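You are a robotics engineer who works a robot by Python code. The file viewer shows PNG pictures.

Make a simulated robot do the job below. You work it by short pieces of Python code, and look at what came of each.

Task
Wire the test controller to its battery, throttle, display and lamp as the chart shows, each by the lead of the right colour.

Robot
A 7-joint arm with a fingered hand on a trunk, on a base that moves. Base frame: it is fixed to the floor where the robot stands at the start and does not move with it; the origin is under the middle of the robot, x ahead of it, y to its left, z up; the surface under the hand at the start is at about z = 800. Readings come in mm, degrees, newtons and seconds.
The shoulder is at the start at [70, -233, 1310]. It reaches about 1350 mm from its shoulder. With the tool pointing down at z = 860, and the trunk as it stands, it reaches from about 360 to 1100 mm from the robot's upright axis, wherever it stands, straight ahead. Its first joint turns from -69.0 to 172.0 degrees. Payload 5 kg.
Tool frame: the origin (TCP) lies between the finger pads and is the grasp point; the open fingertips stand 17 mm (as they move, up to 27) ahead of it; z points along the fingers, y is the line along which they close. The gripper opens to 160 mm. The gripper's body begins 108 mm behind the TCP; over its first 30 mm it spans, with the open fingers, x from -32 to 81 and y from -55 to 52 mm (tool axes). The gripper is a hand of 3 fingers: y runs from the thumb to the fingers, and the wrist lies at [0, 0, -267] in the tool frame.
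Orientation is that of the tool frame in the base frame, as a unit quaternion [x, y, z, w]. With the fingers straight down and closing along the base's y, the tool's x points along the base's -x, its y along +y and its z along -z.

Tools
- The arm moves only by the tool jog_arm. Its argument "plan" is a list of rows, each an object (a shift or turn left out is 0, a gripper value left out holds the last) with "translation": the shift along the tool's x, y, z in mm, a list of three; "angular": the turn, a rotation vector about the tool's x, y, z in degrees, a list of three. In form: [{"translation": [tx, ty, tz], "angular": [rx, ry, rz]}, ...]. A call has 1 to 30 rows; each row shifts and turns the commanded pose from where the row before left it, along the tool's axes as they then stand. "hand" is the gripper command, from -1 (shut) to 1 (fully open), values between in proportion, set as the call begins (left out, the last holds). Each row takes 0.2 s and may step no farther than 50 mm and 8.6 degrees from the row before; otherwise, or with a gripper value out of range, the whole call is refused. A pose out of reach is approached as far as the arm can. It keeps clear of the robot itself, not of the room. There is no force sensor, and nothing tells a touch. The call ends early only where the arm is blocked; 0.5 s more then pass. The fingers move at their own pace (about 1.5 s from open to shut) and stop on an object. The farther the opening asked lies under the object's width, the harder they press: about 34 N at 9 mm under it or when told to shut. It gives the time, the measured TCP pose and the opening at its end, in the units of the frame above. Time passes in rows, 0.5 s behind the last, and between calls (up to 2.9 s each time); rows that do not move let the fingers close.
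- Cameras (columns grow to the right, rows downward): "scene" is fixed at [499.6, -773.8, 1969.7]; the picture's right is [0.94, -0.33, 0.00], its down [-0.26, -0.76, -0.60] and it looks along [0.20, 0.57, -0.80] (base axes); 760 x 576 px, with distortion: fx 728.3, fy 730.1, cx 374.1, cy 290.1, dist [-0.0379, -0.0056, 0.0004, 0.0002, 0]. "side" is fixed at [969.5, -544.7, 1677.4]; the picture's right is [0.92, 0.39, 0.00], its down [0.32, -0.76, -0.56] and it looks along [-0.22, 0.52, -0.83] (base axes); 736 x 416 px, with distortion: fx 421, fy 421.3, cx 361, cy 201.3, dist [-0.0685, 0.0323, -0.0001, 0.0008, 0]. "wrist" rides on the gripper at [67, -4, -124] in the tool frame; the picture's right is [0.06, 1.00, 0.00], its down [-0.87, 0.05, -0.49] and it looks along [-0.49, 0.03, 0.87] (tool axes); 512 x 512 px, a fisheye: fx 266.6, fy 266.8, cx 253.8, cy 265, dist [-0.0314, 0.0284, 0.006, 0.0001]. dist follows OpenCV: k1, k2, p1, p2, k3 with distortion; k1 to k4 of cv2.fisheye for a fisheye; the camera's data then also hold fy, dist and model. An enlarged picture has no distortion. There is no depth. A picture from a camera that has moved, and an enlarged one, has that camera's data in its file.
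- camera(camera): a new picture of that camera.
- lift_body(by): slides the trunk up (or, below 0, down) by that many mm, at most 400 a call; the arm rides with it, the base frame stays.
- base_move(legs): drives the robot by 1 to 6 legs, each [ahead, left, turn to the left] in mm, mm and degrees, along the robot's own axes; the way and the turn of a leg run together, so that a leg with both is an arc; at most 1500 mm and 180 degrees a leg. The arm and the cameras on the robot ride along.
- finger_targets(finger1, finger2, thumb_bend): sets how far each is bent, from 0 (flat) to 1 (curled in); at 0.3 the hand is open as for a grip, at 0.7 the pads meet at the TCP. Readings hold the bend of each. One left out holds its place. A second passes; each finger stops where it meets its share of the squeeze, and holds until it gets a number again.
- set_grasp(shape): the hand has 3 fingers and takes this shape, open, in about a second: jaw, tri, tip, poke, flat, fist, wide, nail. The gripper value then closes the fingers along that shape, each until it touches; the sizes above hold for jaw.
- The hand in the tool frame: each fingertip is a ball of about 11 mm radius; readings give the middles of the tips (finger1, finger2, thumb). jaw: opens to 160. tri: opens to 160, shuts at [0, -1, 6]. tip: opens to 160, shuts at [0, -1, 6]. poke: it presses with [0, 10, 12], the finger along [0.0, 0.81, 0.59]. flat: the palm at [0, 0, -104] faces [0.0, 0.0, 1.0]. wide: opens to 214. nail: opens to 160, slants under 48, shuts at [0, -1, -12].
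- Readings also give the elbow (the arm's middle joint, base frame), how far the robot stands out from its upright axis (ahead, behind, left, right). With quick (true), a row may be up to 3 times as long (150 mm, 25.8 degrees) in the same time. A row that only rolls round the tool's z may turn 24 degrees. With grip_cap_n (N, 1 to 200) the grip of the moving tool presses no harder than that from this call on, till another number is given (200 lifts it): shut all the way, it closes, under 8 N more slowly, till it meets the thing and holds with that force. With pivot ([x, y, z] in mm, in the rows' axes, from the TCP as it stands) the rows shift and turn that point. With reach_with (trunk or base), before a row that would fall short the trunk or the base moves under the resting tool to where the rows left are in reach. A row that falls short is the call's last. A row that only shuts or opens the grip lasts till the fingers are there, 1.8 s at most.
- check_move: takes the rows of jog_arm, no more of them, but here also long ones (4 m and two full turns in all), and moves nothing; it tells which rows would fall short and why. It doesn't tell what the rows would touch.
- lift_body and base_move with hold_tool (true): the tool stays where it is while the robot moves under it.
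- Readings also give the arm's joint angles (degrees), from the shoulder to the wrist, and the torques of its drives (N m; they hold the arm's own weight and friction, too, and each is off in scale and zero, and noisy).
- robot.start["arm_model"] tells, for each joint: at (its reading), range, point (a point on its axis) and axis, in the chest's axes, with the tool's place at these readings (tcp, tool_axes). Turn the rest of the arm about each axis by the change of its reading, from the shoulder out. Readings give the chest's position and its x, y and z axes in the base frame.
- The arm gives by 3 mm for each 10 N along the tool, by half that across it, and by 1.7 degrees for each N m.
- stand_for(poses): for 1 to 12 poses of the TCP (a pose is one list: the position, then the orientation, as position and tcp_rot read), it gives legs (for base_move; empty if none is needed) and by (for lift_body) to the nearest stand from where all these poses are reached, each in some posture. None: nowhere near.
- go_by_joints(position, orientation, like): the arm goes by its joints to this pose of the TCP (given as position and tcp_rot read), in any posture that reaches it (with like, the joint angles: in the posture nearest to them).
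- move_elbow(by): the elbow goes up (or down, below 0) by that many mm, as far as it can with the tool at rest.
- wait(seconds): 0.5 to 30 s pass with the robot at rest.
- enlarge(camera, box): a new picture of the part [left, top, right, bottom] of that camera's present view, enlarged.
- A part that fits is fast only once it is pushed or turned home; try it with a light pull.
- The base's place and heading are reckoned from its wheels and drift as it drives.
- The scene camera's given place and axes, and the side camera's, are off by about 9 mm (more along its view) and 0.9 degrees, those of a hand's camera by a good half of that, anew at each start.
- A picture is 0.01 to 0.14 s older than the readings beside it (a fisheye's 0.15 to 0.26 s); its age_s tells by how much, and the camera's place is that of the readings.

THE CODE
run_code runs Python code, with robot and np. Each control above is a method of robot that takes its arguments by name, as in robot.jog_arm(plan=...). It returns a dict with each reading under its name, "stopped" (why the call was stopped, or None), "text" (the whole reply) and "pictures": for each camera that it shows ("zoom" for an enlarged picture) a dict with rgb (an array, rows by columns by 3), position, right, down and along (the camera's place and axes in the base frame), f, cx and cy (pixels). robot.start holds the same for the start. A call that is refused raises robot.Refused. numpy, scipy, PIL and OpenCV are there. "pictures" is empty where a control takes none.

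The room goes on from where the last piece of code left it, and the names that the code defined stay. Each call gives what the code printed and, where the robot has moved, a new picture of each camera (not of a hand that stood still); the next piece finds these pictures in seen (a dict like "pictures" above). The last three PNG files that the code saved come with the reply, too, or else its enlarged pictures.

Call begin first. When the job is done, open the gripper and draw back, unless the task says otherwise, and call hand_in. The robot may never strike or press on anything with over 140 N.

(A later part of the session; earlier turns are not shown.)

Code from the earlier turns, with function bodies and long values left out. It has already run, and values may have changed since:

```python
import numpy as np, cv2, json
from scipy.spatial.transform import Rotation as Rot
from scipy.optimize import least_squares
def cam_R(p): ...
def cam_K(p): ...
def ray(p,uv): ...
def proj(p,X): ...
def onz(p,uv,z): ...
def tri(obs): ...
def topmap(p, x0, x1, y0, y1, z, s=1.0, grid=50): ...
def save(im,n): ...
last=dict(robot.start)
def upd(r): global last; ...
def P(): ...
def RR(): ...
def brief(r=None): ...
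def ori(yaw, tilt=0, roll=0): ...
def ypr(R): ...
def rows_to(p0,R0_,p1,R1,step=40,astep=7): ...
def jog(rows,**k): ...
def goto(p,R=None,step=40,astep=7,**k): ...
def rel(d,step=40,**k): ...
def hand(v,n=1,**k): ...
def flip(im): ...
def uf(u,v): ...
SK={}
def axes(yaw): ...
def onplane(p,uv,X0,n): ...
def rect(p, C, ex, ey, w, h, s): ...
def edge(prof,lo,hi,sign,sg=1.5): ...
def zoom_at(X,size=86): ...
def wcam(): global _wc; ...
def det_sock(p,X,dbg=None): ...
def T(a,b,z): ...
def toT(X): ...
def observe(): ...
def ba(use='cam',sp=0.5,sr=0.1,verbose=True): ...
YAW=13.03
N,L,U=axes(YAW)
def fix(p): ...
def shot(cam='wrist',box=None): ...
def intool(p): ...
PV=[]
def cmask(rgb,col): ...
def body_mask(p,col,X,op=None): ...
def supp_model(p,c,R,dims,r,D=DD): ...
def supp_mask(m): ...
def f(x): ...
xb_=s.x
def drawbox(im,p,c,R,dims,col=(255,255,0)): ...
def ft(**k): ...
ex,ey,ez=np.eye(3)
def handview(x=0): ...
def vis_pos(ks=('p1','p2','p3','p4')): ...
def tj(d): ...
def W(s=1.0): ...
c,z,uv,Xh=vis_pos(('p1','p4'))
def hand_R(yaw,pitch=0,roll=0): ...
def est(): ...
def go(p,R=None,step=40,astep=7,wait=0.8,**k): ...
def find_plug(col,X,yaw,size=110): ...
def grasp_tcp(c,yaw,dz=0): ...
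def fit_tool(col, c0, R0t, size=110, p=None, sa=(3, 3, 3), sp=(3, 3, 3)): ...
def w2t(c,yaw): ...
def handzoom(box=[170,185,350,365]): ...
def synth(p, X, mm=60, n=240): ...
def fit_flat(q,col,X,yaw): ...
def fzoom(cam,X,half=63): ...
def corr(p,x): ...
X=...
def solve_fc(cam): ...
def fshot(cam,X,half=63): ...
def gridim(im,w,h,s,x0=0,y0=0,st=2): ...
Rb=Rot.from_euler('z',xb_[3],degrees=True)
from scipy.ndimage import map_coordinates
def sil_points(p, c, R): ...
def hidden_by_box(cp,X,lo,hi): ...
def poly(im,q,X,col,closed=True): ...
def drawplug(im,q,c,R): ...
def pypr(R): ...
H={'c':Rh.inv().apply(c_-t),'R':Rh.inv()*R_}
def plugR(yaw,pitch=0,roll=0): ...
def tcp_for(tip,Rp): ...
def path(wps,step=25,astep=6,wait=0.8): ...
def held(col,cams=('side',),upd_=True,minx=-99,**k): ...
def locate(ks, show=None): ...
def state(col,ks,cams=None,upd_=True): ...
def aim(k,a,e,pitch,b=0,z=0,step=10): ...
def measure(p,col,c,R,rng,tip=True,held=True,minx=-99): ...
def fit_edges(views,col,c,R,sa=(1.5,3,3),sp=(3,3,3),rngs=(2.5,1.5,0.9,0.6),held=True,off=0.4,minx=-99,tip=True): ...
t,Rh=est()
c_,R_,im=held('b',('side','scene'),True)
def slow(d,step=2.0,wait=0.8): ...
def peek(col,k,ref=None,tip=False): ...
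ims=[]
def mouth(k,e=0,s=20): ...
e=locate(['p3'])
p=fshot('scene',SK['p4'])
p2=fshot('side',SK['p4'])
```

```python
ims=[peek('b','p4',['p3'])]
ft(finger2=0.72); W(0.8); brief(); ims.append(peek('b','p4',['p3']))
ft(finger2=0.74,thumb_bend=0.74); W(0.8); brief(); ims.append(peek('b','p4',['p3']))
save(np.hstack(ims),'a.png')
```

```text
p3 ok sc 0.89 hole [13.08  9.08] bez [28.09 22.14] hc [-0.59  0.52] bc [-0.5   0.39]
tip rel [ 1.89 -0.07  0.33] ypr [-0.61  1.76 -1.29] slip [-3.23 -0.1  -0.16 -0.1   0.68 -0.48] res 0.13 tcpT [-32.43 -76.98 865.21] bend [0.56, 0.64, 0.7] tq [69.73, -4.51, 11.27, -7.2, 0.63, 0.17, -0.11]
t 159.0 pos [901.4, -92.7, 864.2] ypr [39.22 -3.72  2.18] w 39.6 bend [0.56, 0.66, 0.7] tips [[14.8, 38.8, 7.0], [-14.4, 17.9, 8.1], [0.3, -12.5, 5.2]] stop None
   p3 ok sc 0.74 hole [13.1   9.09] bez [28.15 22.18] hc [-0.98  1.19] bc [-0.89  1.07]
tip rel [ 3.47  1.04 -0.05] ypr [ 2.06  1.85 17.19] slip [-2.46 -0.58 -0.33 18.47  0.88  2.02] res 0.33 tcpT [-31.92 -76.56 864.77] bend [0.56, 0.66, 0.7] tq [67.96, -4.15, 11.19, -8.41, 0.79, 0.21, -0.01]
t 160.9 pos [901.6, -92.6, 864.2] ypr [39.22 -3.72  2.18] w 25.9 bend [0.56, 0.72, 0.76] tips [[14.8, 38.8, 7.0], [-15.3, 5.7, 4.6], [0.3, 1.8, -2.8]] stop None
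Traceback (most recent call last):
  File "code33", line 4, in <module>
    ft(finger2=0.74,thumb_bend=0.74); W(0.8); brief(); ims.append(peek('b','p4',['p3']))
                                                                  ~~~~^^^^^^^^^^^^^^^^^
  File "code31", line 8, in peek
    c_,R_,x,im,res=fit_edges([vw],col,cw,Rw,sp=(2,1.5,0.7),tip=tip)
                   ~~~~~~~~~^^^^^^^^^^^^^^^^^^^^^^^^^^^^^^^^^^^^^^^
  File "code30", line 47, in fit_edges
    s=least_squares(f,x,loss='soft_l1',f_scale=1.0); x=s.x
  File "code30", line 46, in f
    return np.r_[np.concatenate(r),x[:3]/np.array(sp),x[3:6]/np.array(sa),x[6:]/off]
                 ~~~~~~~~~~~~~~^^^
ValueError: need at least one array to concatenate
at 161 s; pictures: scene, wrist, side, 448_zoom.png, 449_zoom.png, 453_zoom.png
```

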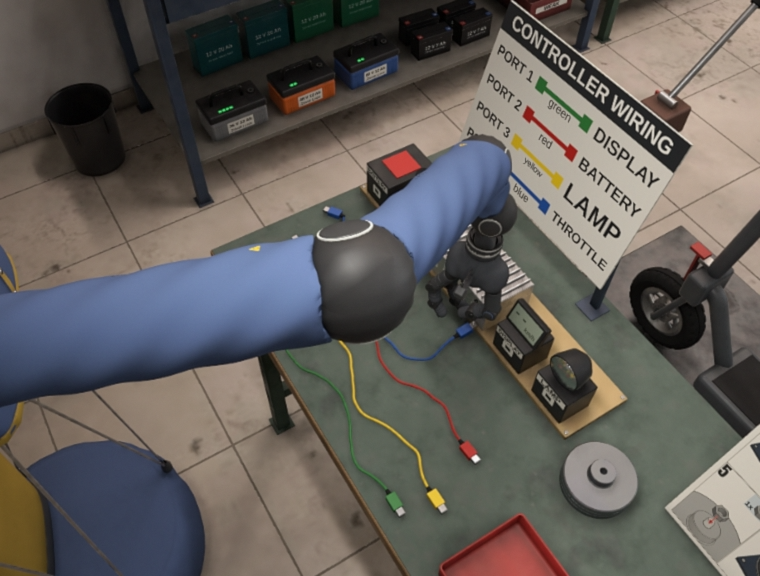

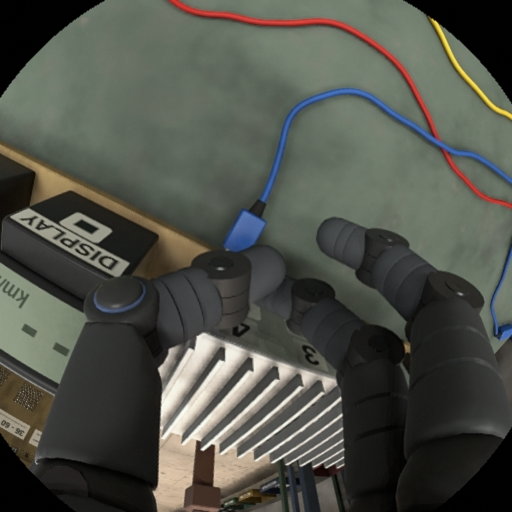

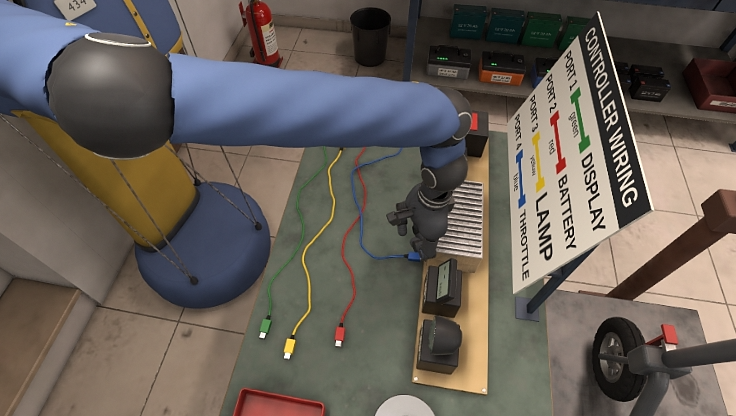

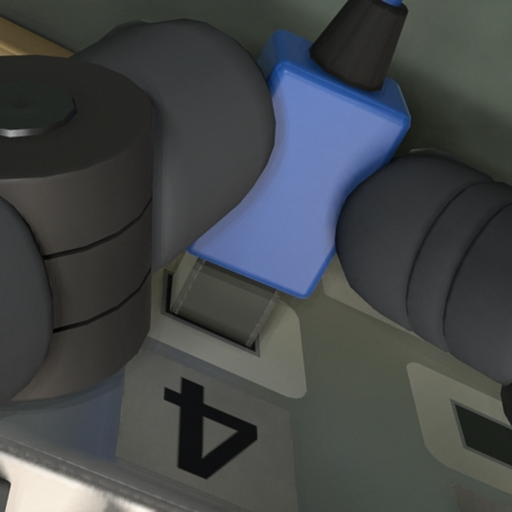

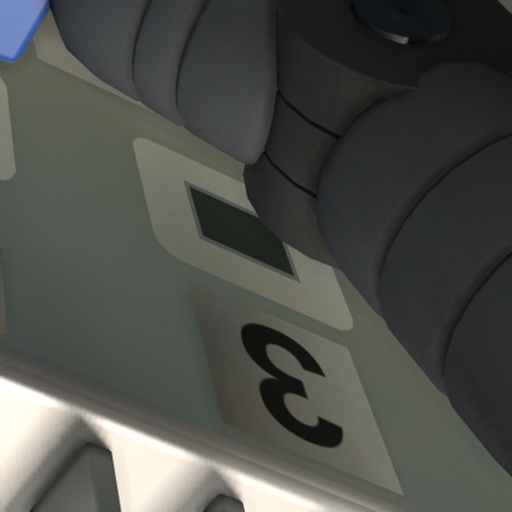

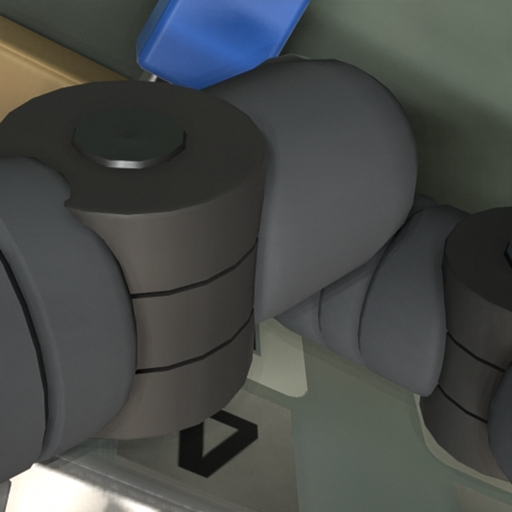

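```python
slow(-30*N+10*U,10,0.3)
ft(finger2=0.6,thumb_bend=0.6); ft(finger2=0.6,thumb_bend=0.6)
go(T(-75,-75,875),hand_R(YAW,10)); brief()
X=T(-35,-70,808); z=zoom_at(X,130); save(z['rgb'],'a.png')
save(np.hstack([synth(fshot('scene',X),X,110,500)['rgb'],synth(fshot('side',X),X,110,500)['rgb']]),'b.png')
```

```text
Traceback (most recent call last):
  File "code34", line 2, in <module>
    slow(-30*N+10*U,10,0.3)
    ~~~~^^^^^^^^^^^^^^^^^^^
  File "code31", line 5, in slow
    r=jog([{'translation':[float(v) for v in t],'angular':[0,0,0]}]*n); W(wait); return r
                                                                        ~^^^^^^
  File "code17", line 2, in W
    def W(s=1.0): return upd(robot.wait(seconds=s))
                             ~~~~~~~~~~^^^^^^^^^^^
Refused: 0.3 is not a number from 0.5 to 30
at 162 s; pictures: scene, wrist, side
```

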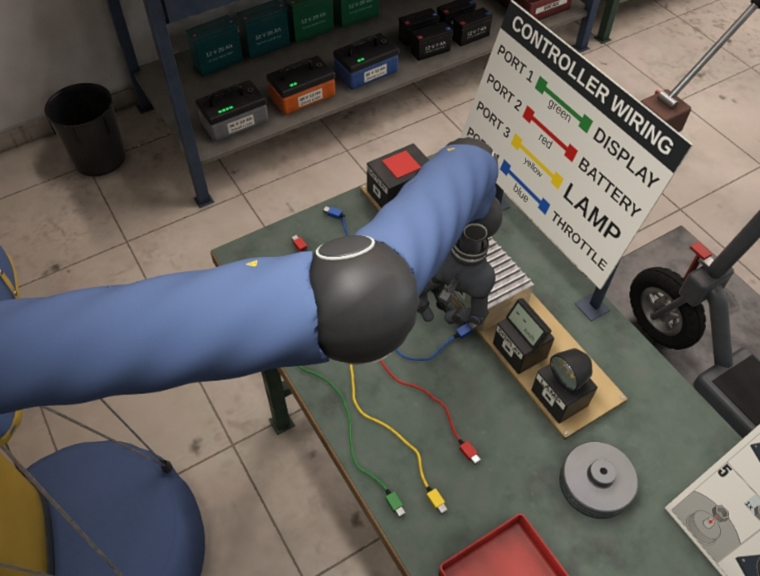

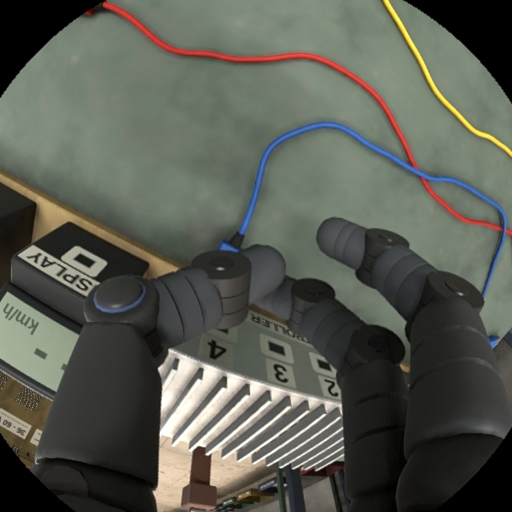

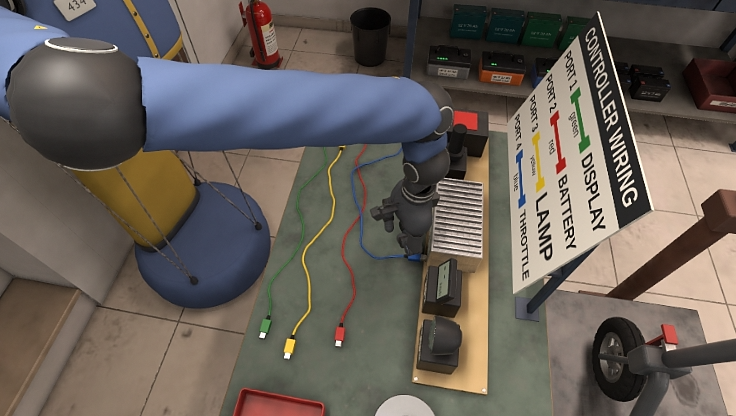

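```python
W(0.5)
ft(finger2=0.6,thumb_bend=0.6); ft(finger2=0.6,thumb_bend=0.6)
go(T(-75,-75,875),hand_R(YAW,10)); brief()
X=T(-30,-70,808); z=zoom_at(X,130); save(z['rgb'],'a.png')
save(np.hstack([synth(fshot('scene',X),X,110,500)['rgb'],synth(fshot('side',X),X,110,500)['rgb']]),'b.png')
```

```text
t 166.2 pos [859.3, -102.0, 876.1] ypr [35.87  9.86 -2.35] w 57.4 bend [0.56, 0.6, 0.6] tips [[14.8, 38.8, 7.0], [-15.0, 30.7, 7.4], [0.1, -31.6, 5.4]] stop None
at 166 s; pictures: scene, wrist, side, a.png, b.png
```

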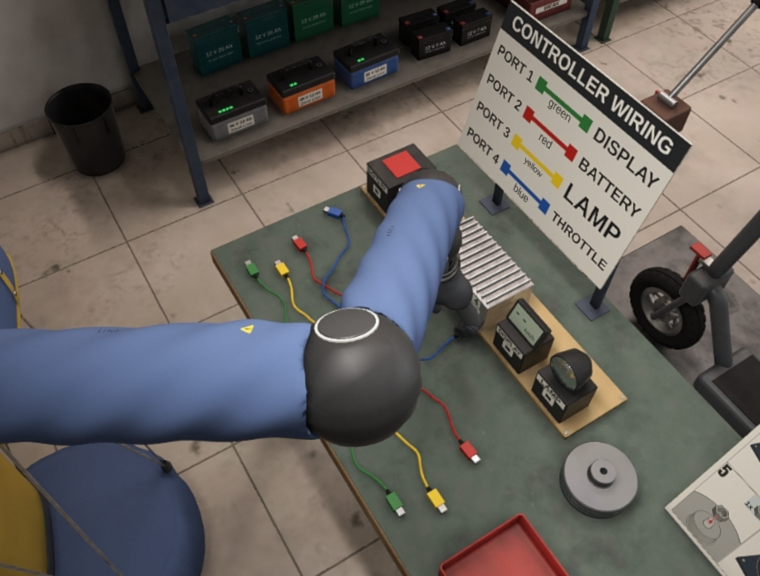

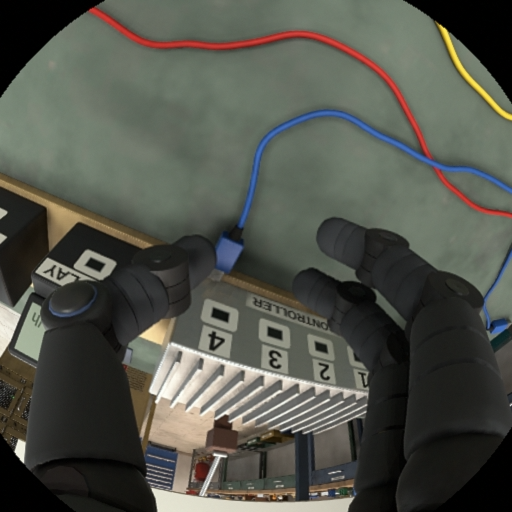

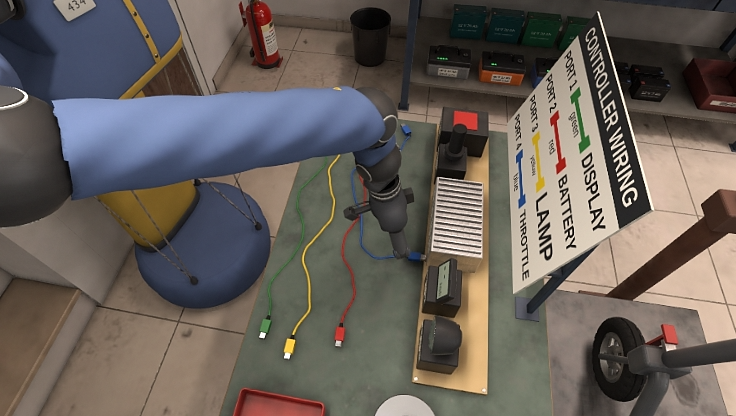

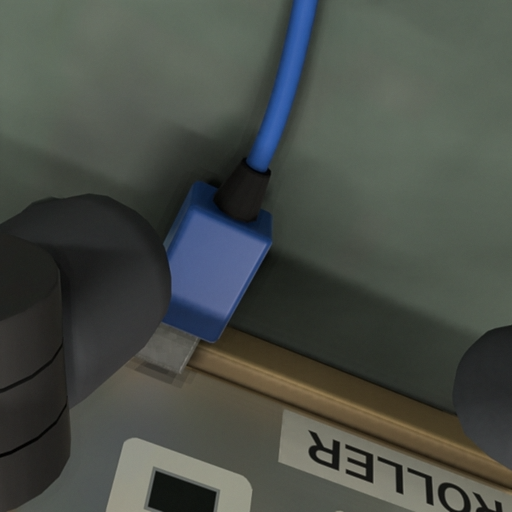

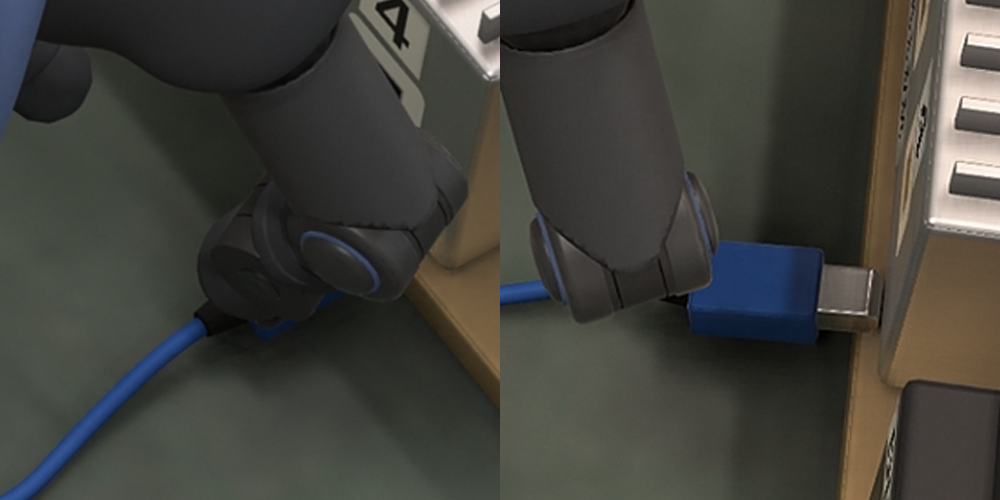

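```python
go(T(-60,-85,875),hand_R(YAW,14)); ft(finger1=0.0); ft(finger1=0.0); ft(finger1=0.0); brief()
Rp=plugR(YAW,14); cg=T(-28,-76,810)
z=zoom_at(cg,110); m=body_mask(z,'b',cg); ys,xs=np.nonzero(m); cg=onz(z,(xs.mean(),ys.mean()),810)
c_,R_,x,im,res=fit_edges([z,fshot('side',cg)],'b',cg,Rp,sa=(3,5,5),held=False,tip=False,rngs=(3,2,1.5,1,0.6)); print(toT(c_),pypr(R_),x,res); save(im,'a.png')
```

```text
t 170.7 pos [874.6, -106.9, 875.1] ypr [36.38 13.5  -3.85] w 144.5 bend [0.01, 0.6, 0.6] tips [[15.1, 125.7, -16.5], [-15.0, 30.7, 7.4], [0.1, -31.6, 5.4]] stop None
[-27.67 -80.6  812.58] [11.95  6.95 -2.03] [-1.78 -0.66  3.1  -2.22  7.07 -0.94 -0.   -0.11 -0.    0.36  1.34  0.24] 0.2556804118609239
at 171 s; pictures: scene, wrist, side, a.png
```

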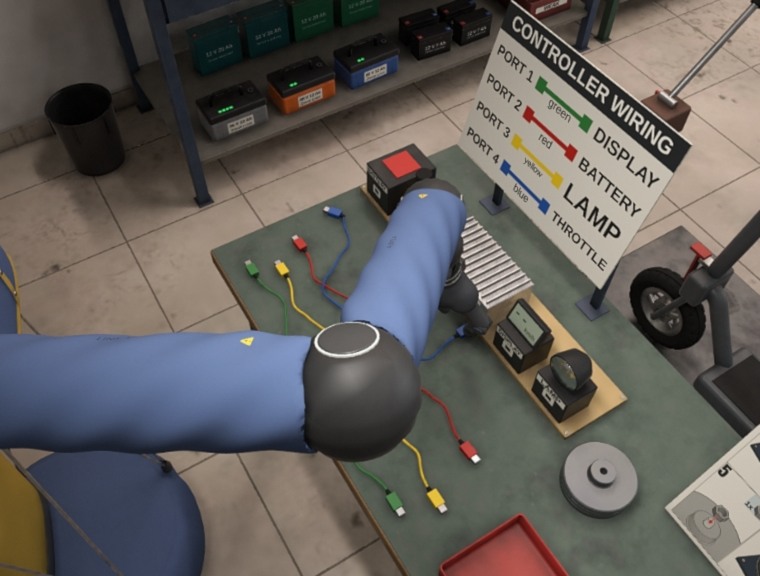

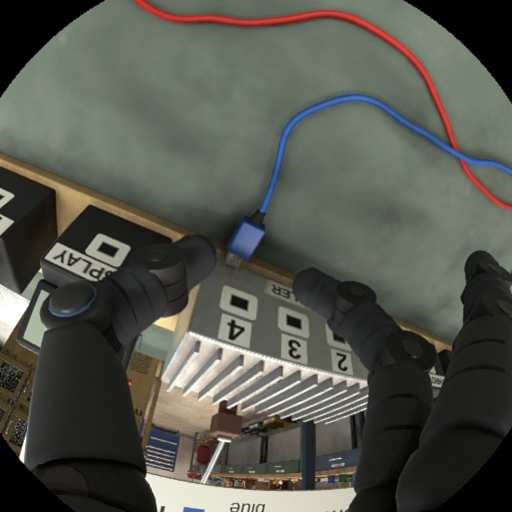

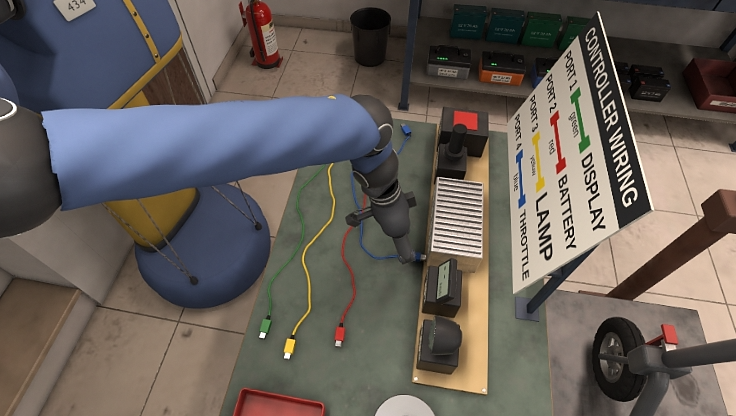

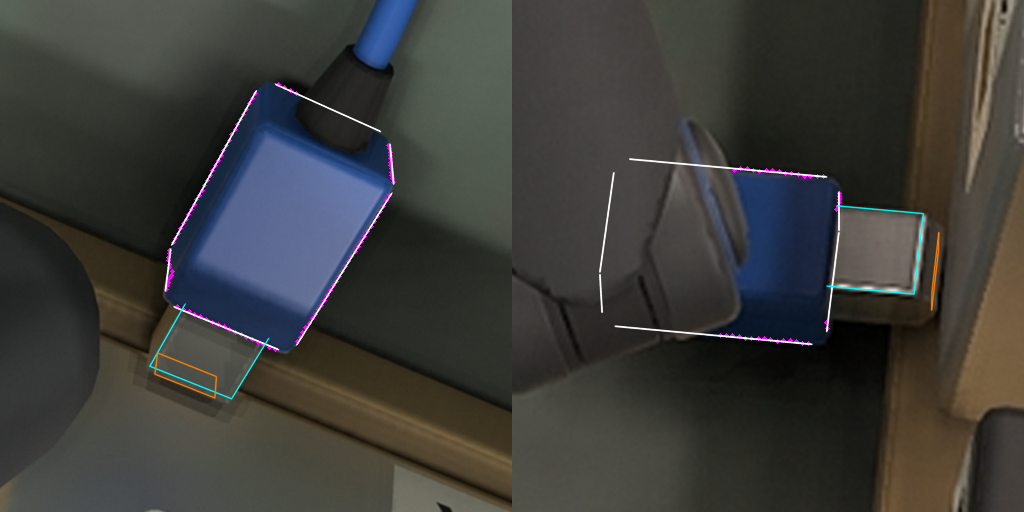

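```python
RHO=1.8; PINCH=np.array([-7.5,0,6.0])
cg,Rg=c_.copy(),R_
yw=pypr(Rg)[0]; R=hand_R(yw,17); pc=cg+Rg.apply([-7,0,0]); print(toT(pc)); pc[2]=812.3
pt=pc-R.apply(PINCH)
ft(finger2=0.625,thumb_bend=0.625)
go(pt+[0,0,25]-8*N,R,step=15); go(pt+[0,0,4],R,step=8); brief()
def balls():
    t,Rh=est(); return t+Rh.apply(np.array(last['fingertips']))
print(toT(balls()))
z=zoom_at(cg,120)
c_,R_,x,im,res=fit_edges([z],'b',cg,Rg,sa=(2,4,3),held=False,tip=False); print(toT(c_),pypr(R_),x,res); save(np.hstack([im,handzoom()]),'a.png')
```

```text
[-34.62 -80.47 811.73]
t 175.3 pos [892.2, -101.2, 820.7] ypr [35.58 16.41 -5.05] w 141.0 bend [0.01, 0.62, 0.62] tips [[15.1, 125.7, -16.5], [-14.9, 27.7, 6.7], [0.5, -28.2, 5.0]] stop None
[[-105.99   27.83  822.07]
 [ -37.43  -51.62  816.65]
 [ -31.5  -109.29  818.68]]
[-27.21 -80.21 813.15] [12.07  8.21 -0.71] [ 0.51  0.38  0.52  1.33 -1.26  0.09  0.   -0.16  0.  ] 0.32560258301046285
at 175 s; pictures: scene, wrist, side, a.png
```

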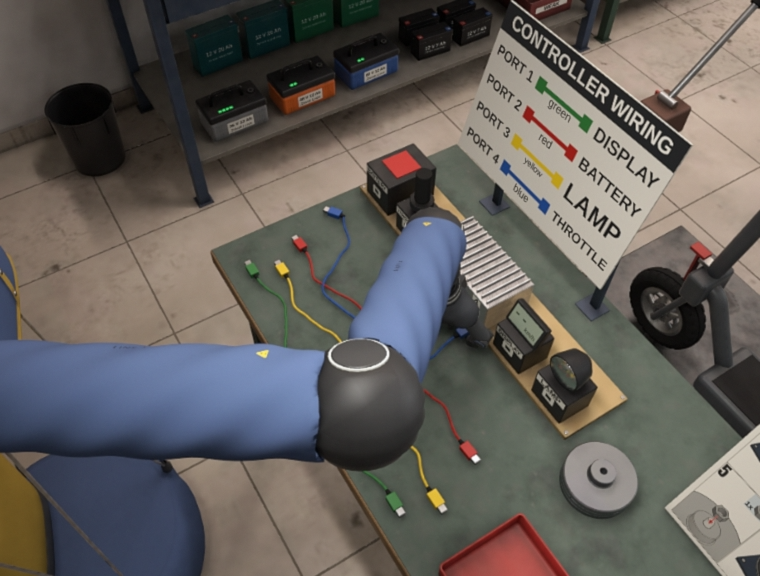

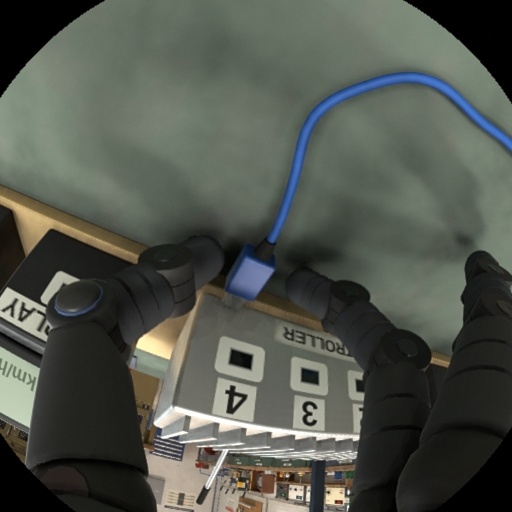

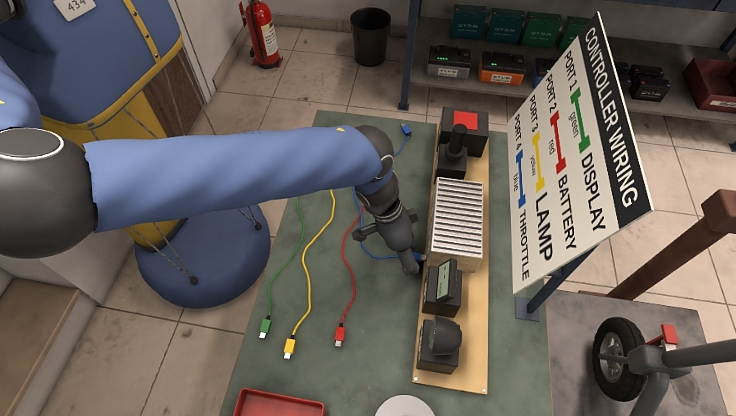

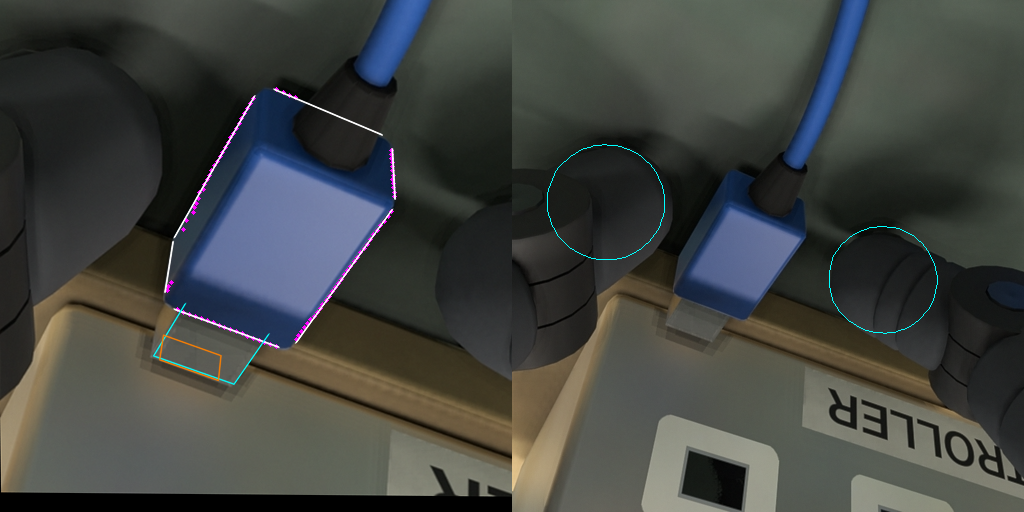

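```python
slow(-4.7*U); print(toT(balls()))
box=[190,205,320,335]; ims=[shot('wrist',box)['rgb']]
ft(finger2=0.655,thumb_bend=0.655); W(0.5); brief(); ims.append(shot('wrist',box)['rgb'])
ft(finger2=0.69,thumb_bend=0.69); W(0.8); brief(); ims.append(shot('wrist',box)['rgb']); print(toT(balls()))
save(np.hstack(ims),'a.png')
```

```text
[[-106.43   26.92  818.63]
 [ -37.45  -54.01  813.56]
 [ -32.68 -108.79  814.36]]
t 179.0 pos [892.5, -102.4, 818.1] ypr [35.71 16.22 -5.26] w 136.1 bend [0.01, 0.65, 0.65] tips [[15.1, 125.7, -16.5], [-14.5, 20.2, 5.2], [0.2, -23.1, 4.1]] stop None
t 181.1 pos [893.1, -103.1, 819.5] ypr [35.51 16.23 -5.59] w 131.0 bend [0.01, 0.68, 0.69] tips [[15.1, 125.7, -16.5], [-14.2, 13.5, 6.7], [0.5, -18.2, 6.9]] stop None
[[-105.58   26.28  819.48]
 [ -32.8   -66.86  816.04]
 [ -34.48 -101.74  814.7 ]]
at 181 s; pictures: scene, wrist, side, a.png
```

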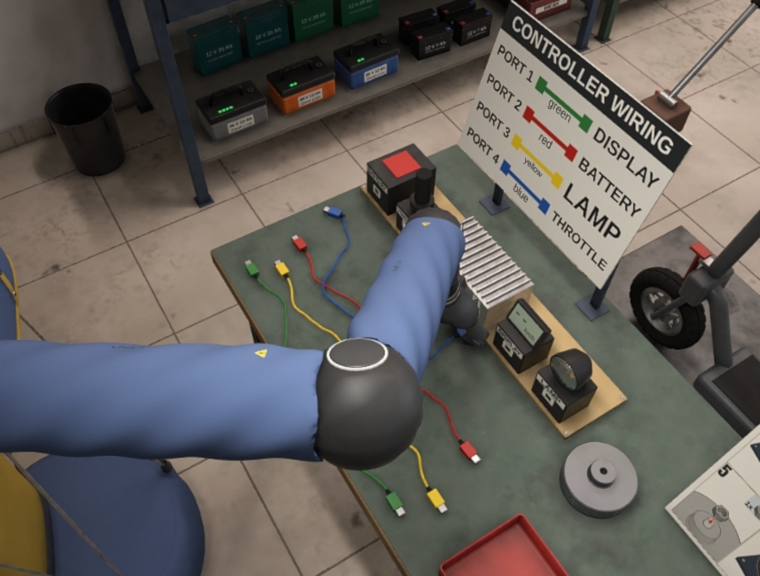

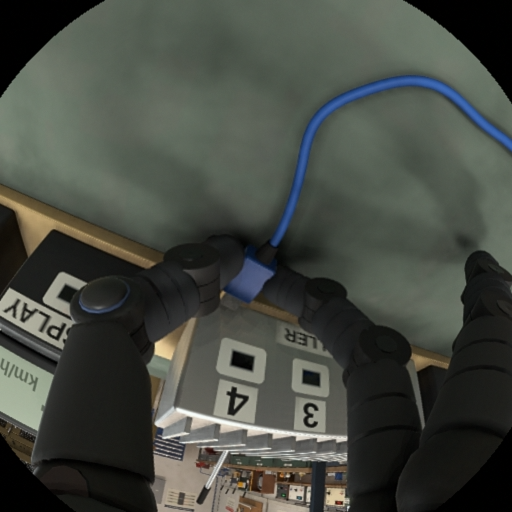

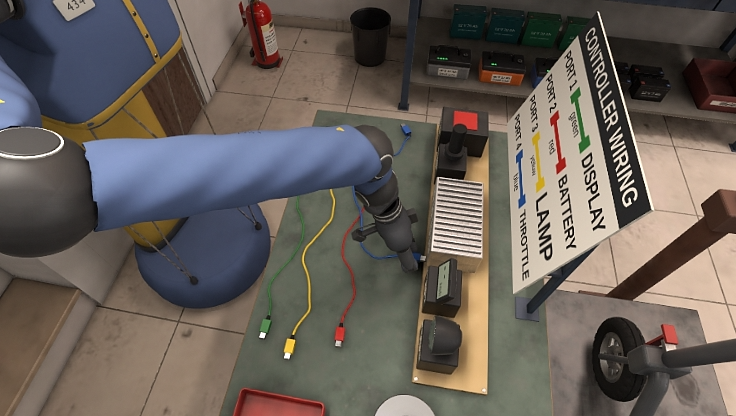

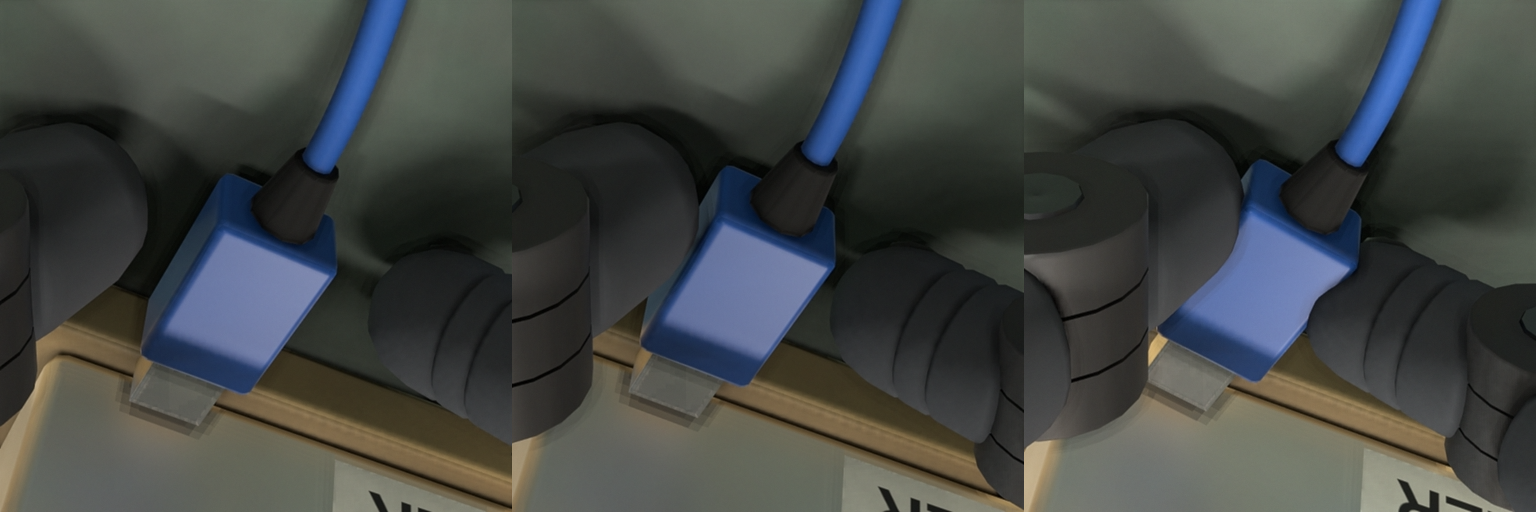

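```python
ims=[shot('wrist',box)['rgb']]
slow(6*U-3*N); brief(); ims.append(shot('wrist',box)['rgb'])
slow(-25*N+2*U,5); W(3); brief(); ims.append(shot('wrist',box)['rgb'])
save(np.hstack(ims),'a.png')
t,Rh=est(); H.update(c=np.array([-13.8,-4.5,9.5]),R=Rh.inv()*plugR(12,8,0))
c_,R_,im=held('b',('side','scene'),True,tip=False); save(im,'b.png')
```

```text
t 183.3 pos [890.0, -103.2, 821.2] ypr [35.73 16.18 -5.37] w 128.3 bend [0.01, 0.66, 0.7] tips [[15.1, 125.7, -16.5], [-14.6, 16.9, 8.9], [-0.1, -15.0, 7.2]] stop None
t 188.6 pos [865.8, -109.0, 823.7] ypr [35.61 16.36 -5.53] w 130.6 bend [0.01, 0.67, 0.7] tips [[15.1, 125.7, -16.5], [-14.7, 14.2, 8.8], [-0.3, -16.5, 7.3]] stop None
wrist: tipT [-30.42 -84.23 819.62] ypr [-5.04  6.36  0.14] change [-2.35  1.15 -1.94 -0.37  1.64 -3.98] res 0.24
multi: tipT [-29.25 -84.07 818.84] ypr [-5.65  7.27 -0.12] offs [ 0.07  1.07  0.22 -0.97  0.24 -0.  ] res 0.26
in tool [-12.73  -2.41  12.59]
at 189 s; pictures: scene, wrist, side, a.png, b.png
```

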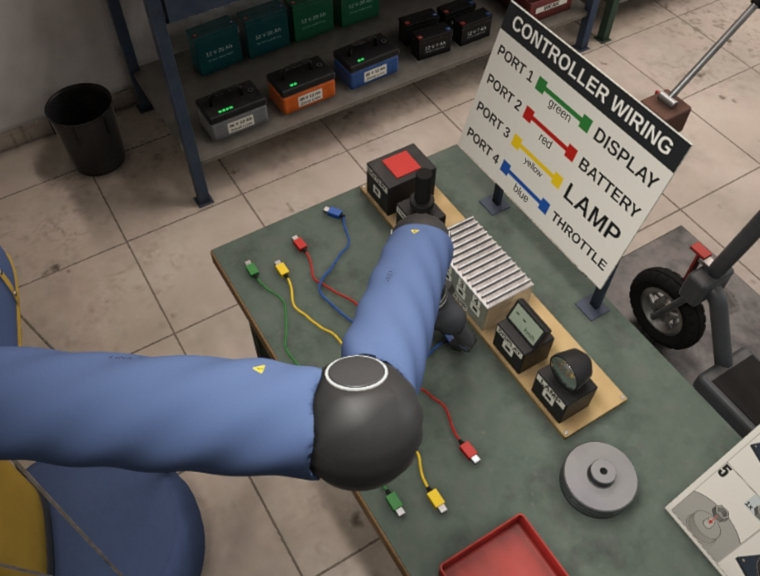

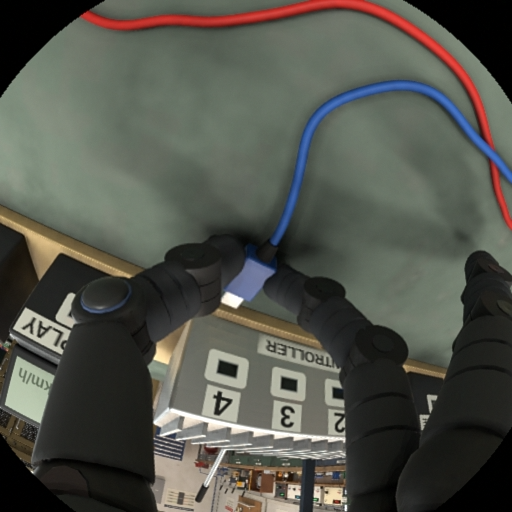

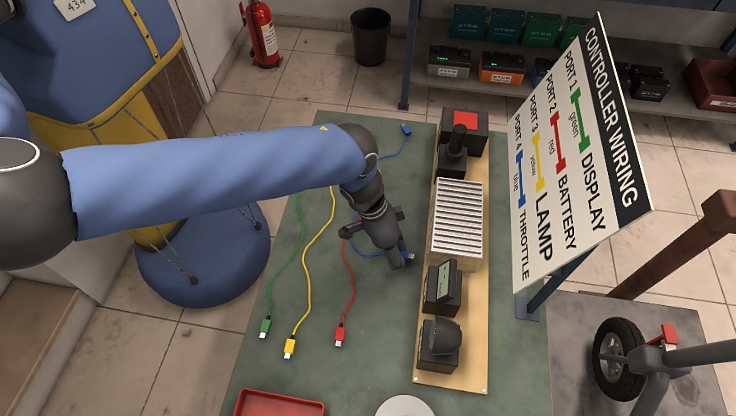

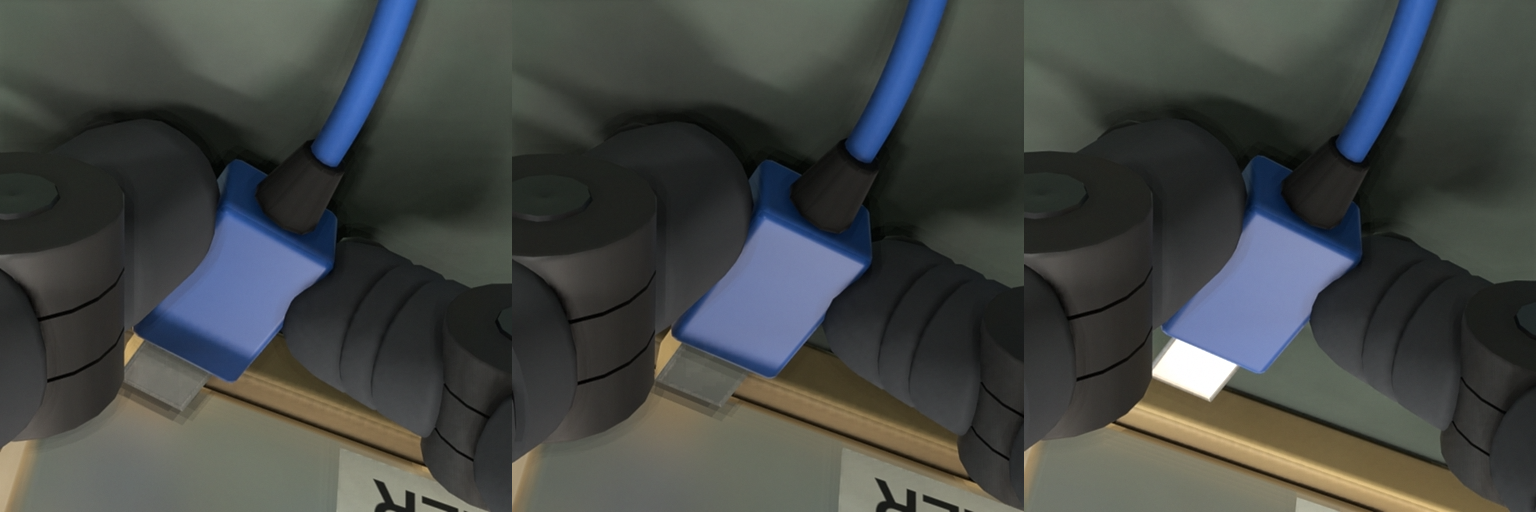

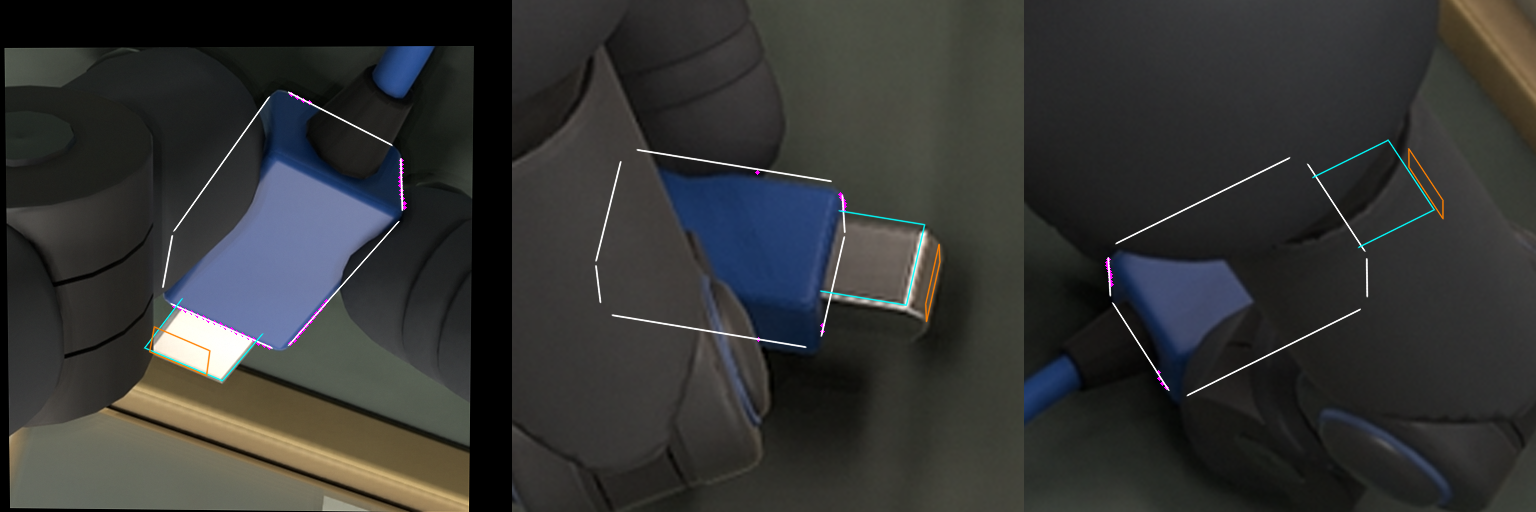

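```python
path([tcp_for(T(-30,-75,845),plugR(YAW-2,5)),tcp_for(SK['p4']-20*N,plugR(YAW,3))],step=10); brief()
c_,R_,im=held('b',('side',),False); save(im,'a.png')
tp=c_+R_.apply([20,0,0]); vw=zoom_at(tp,86); vs=fshot('side',tp)
qa=synth(vw,tp,36,720); qb=synth(vs,tp,36,720); save(np.hstack([qa['rgb'],qb['rgb']]),'b.png')
e=locate(['p4','p3']); print(e)
```

```text
t 190.8 pos [874.0, -97.2, 857.5] ypr [40.85 12.62 -2.99] w 130.6 bend [0.01, 0.67, 0.7] tips [[15.1, 125.7, -16.5], [-14.7, 14.2, 8.8], [-0.3, -16.5, 7.3]] stop None
wrist: tipT [-18.58 -69.9  849.54] ypr [-0.93  4.77 -1.01] change [ 0.44  0.22 -0.43 -1.25 -1.9  -1.12] res 0.40
multi: tipT [-18.87 -70.02 849.8 ] ypr [-0.81  4.69 -1.37] offs [0.24 0.71 0.21] res 0.39
   p4 BAD sc 0.61 hole [12.03  9.07] bez [30.29 22.17] hc [-0.06  0.96] bc [1.56 0.9 ]
   p3 ok sc 0.94 hole [13.05  9.06] bez [28.1  22.12] hc [0.34 1.  ] bc [0.39 0.95]
[0.14 0.54 0.77]
at 191 s; pictures: scene, wrist, side, a.png, b.png
```

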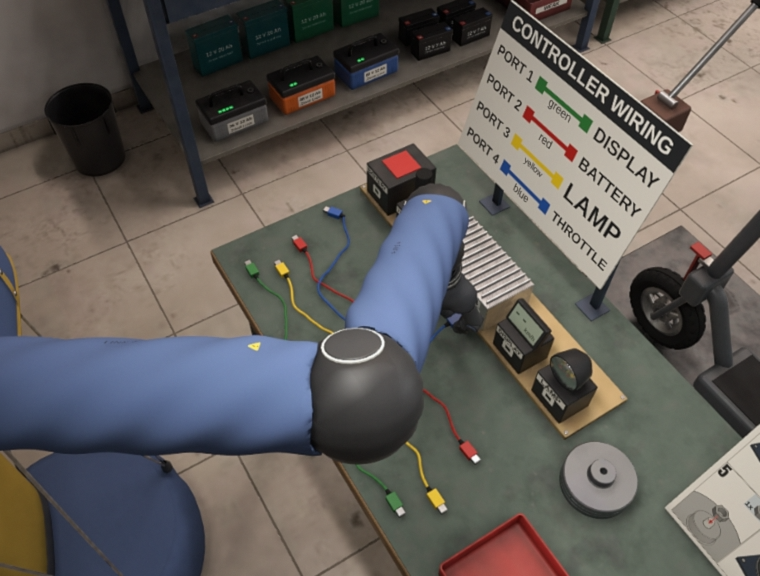

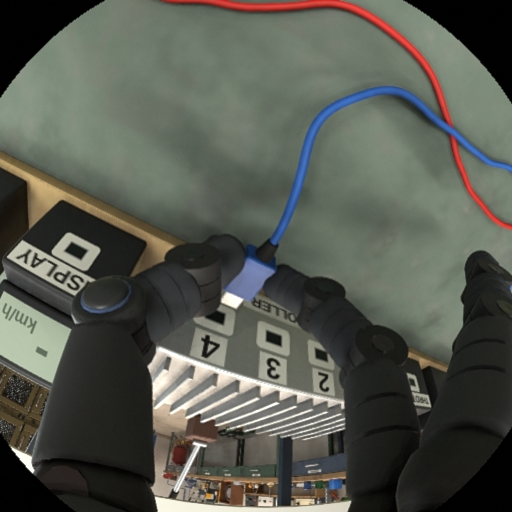

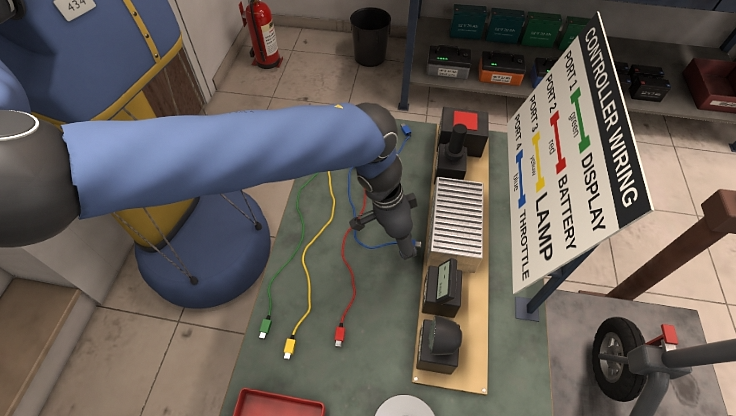

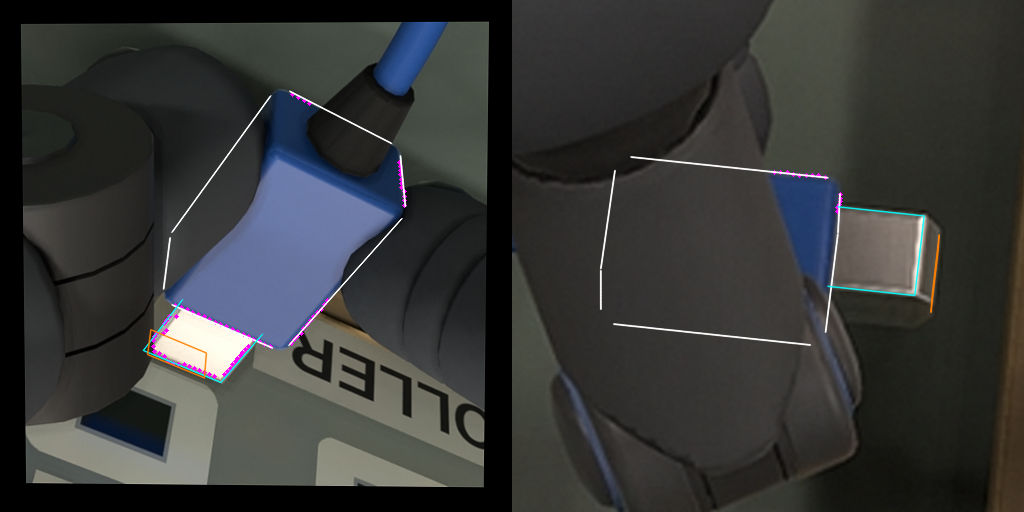

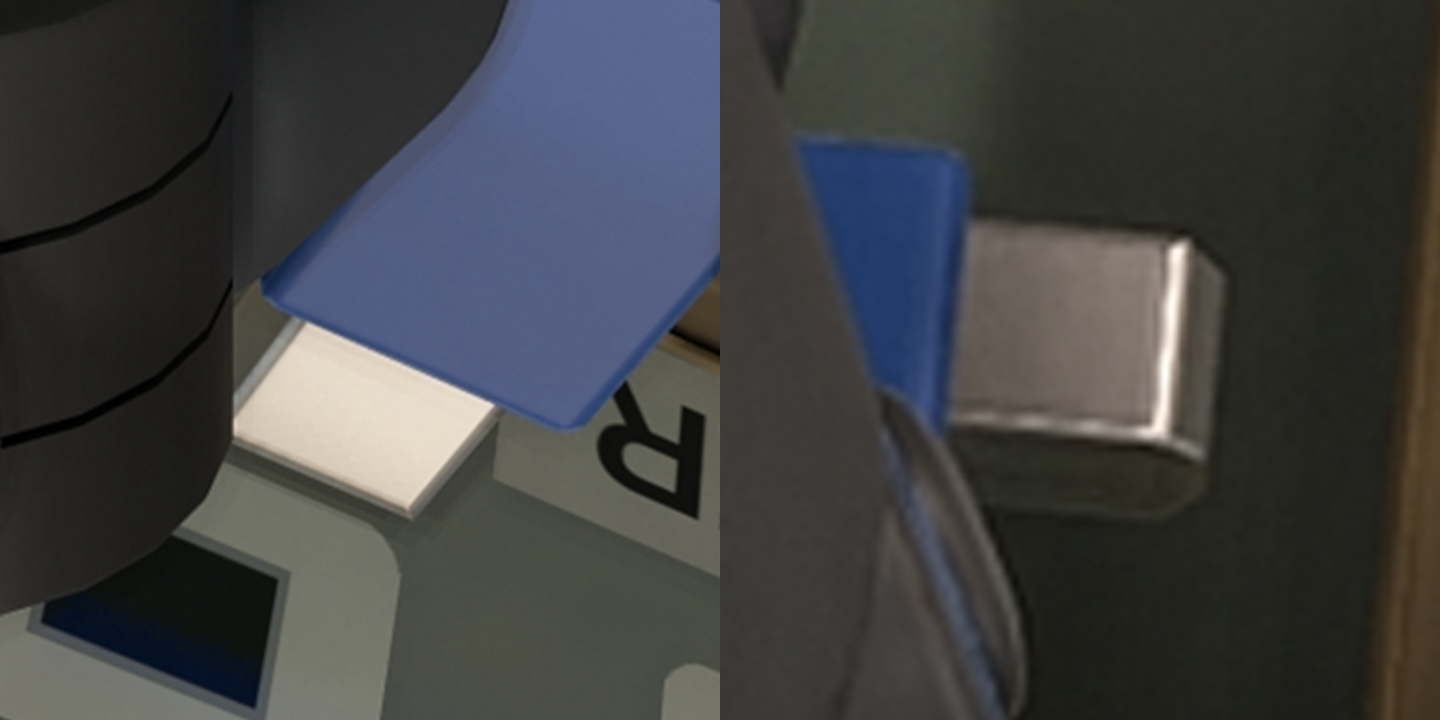

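```python
def reproj_plane(src,q,X0,n,e=0):
    Hh,Ww=q['rgb'].shape[:2]; uu,vv=np.meshgrid(np.arange(Ww),np.arange(Hh)); X=onplane(q,np.c_[uu.ravel(),vv.ravel()],X0,n)
    uv=proj(src,X-e).reshape(Hh,Ww,2).astype(np.float32); return cv2.remap(np.ascontiguousarray(src['rgb']),uv[...,0],uv[...,1],cv2.INTER_AREA if 0 else cv2.INTER_LINEAR)
# side picture laid on the face plane, for several assumed offsets of that plane
vs=fshot('side',SK['p4']+10*U)
Cc=(SK['p4']+SK['p3'])/2+8*U
wz=shot('wrist',[170,280,330,440])
ims=[gridim(rect(wz,Cc-e,-L,U,100,60,6),100,60,6,st=10)]
for da in [-0.6,-0.3,0,0.3,0.6]:
    ims.append(gridim(rect(vs,Cc+da*N,-L,U,100,60,6),100,60,6,st=10))
save(np.vstack([np.hstack(ims[:2]),np.hstack(ims[2:4]),np.hstack(ims[4:])]),'a.png')
```

```text
at 191 s; pictures: a.png
```

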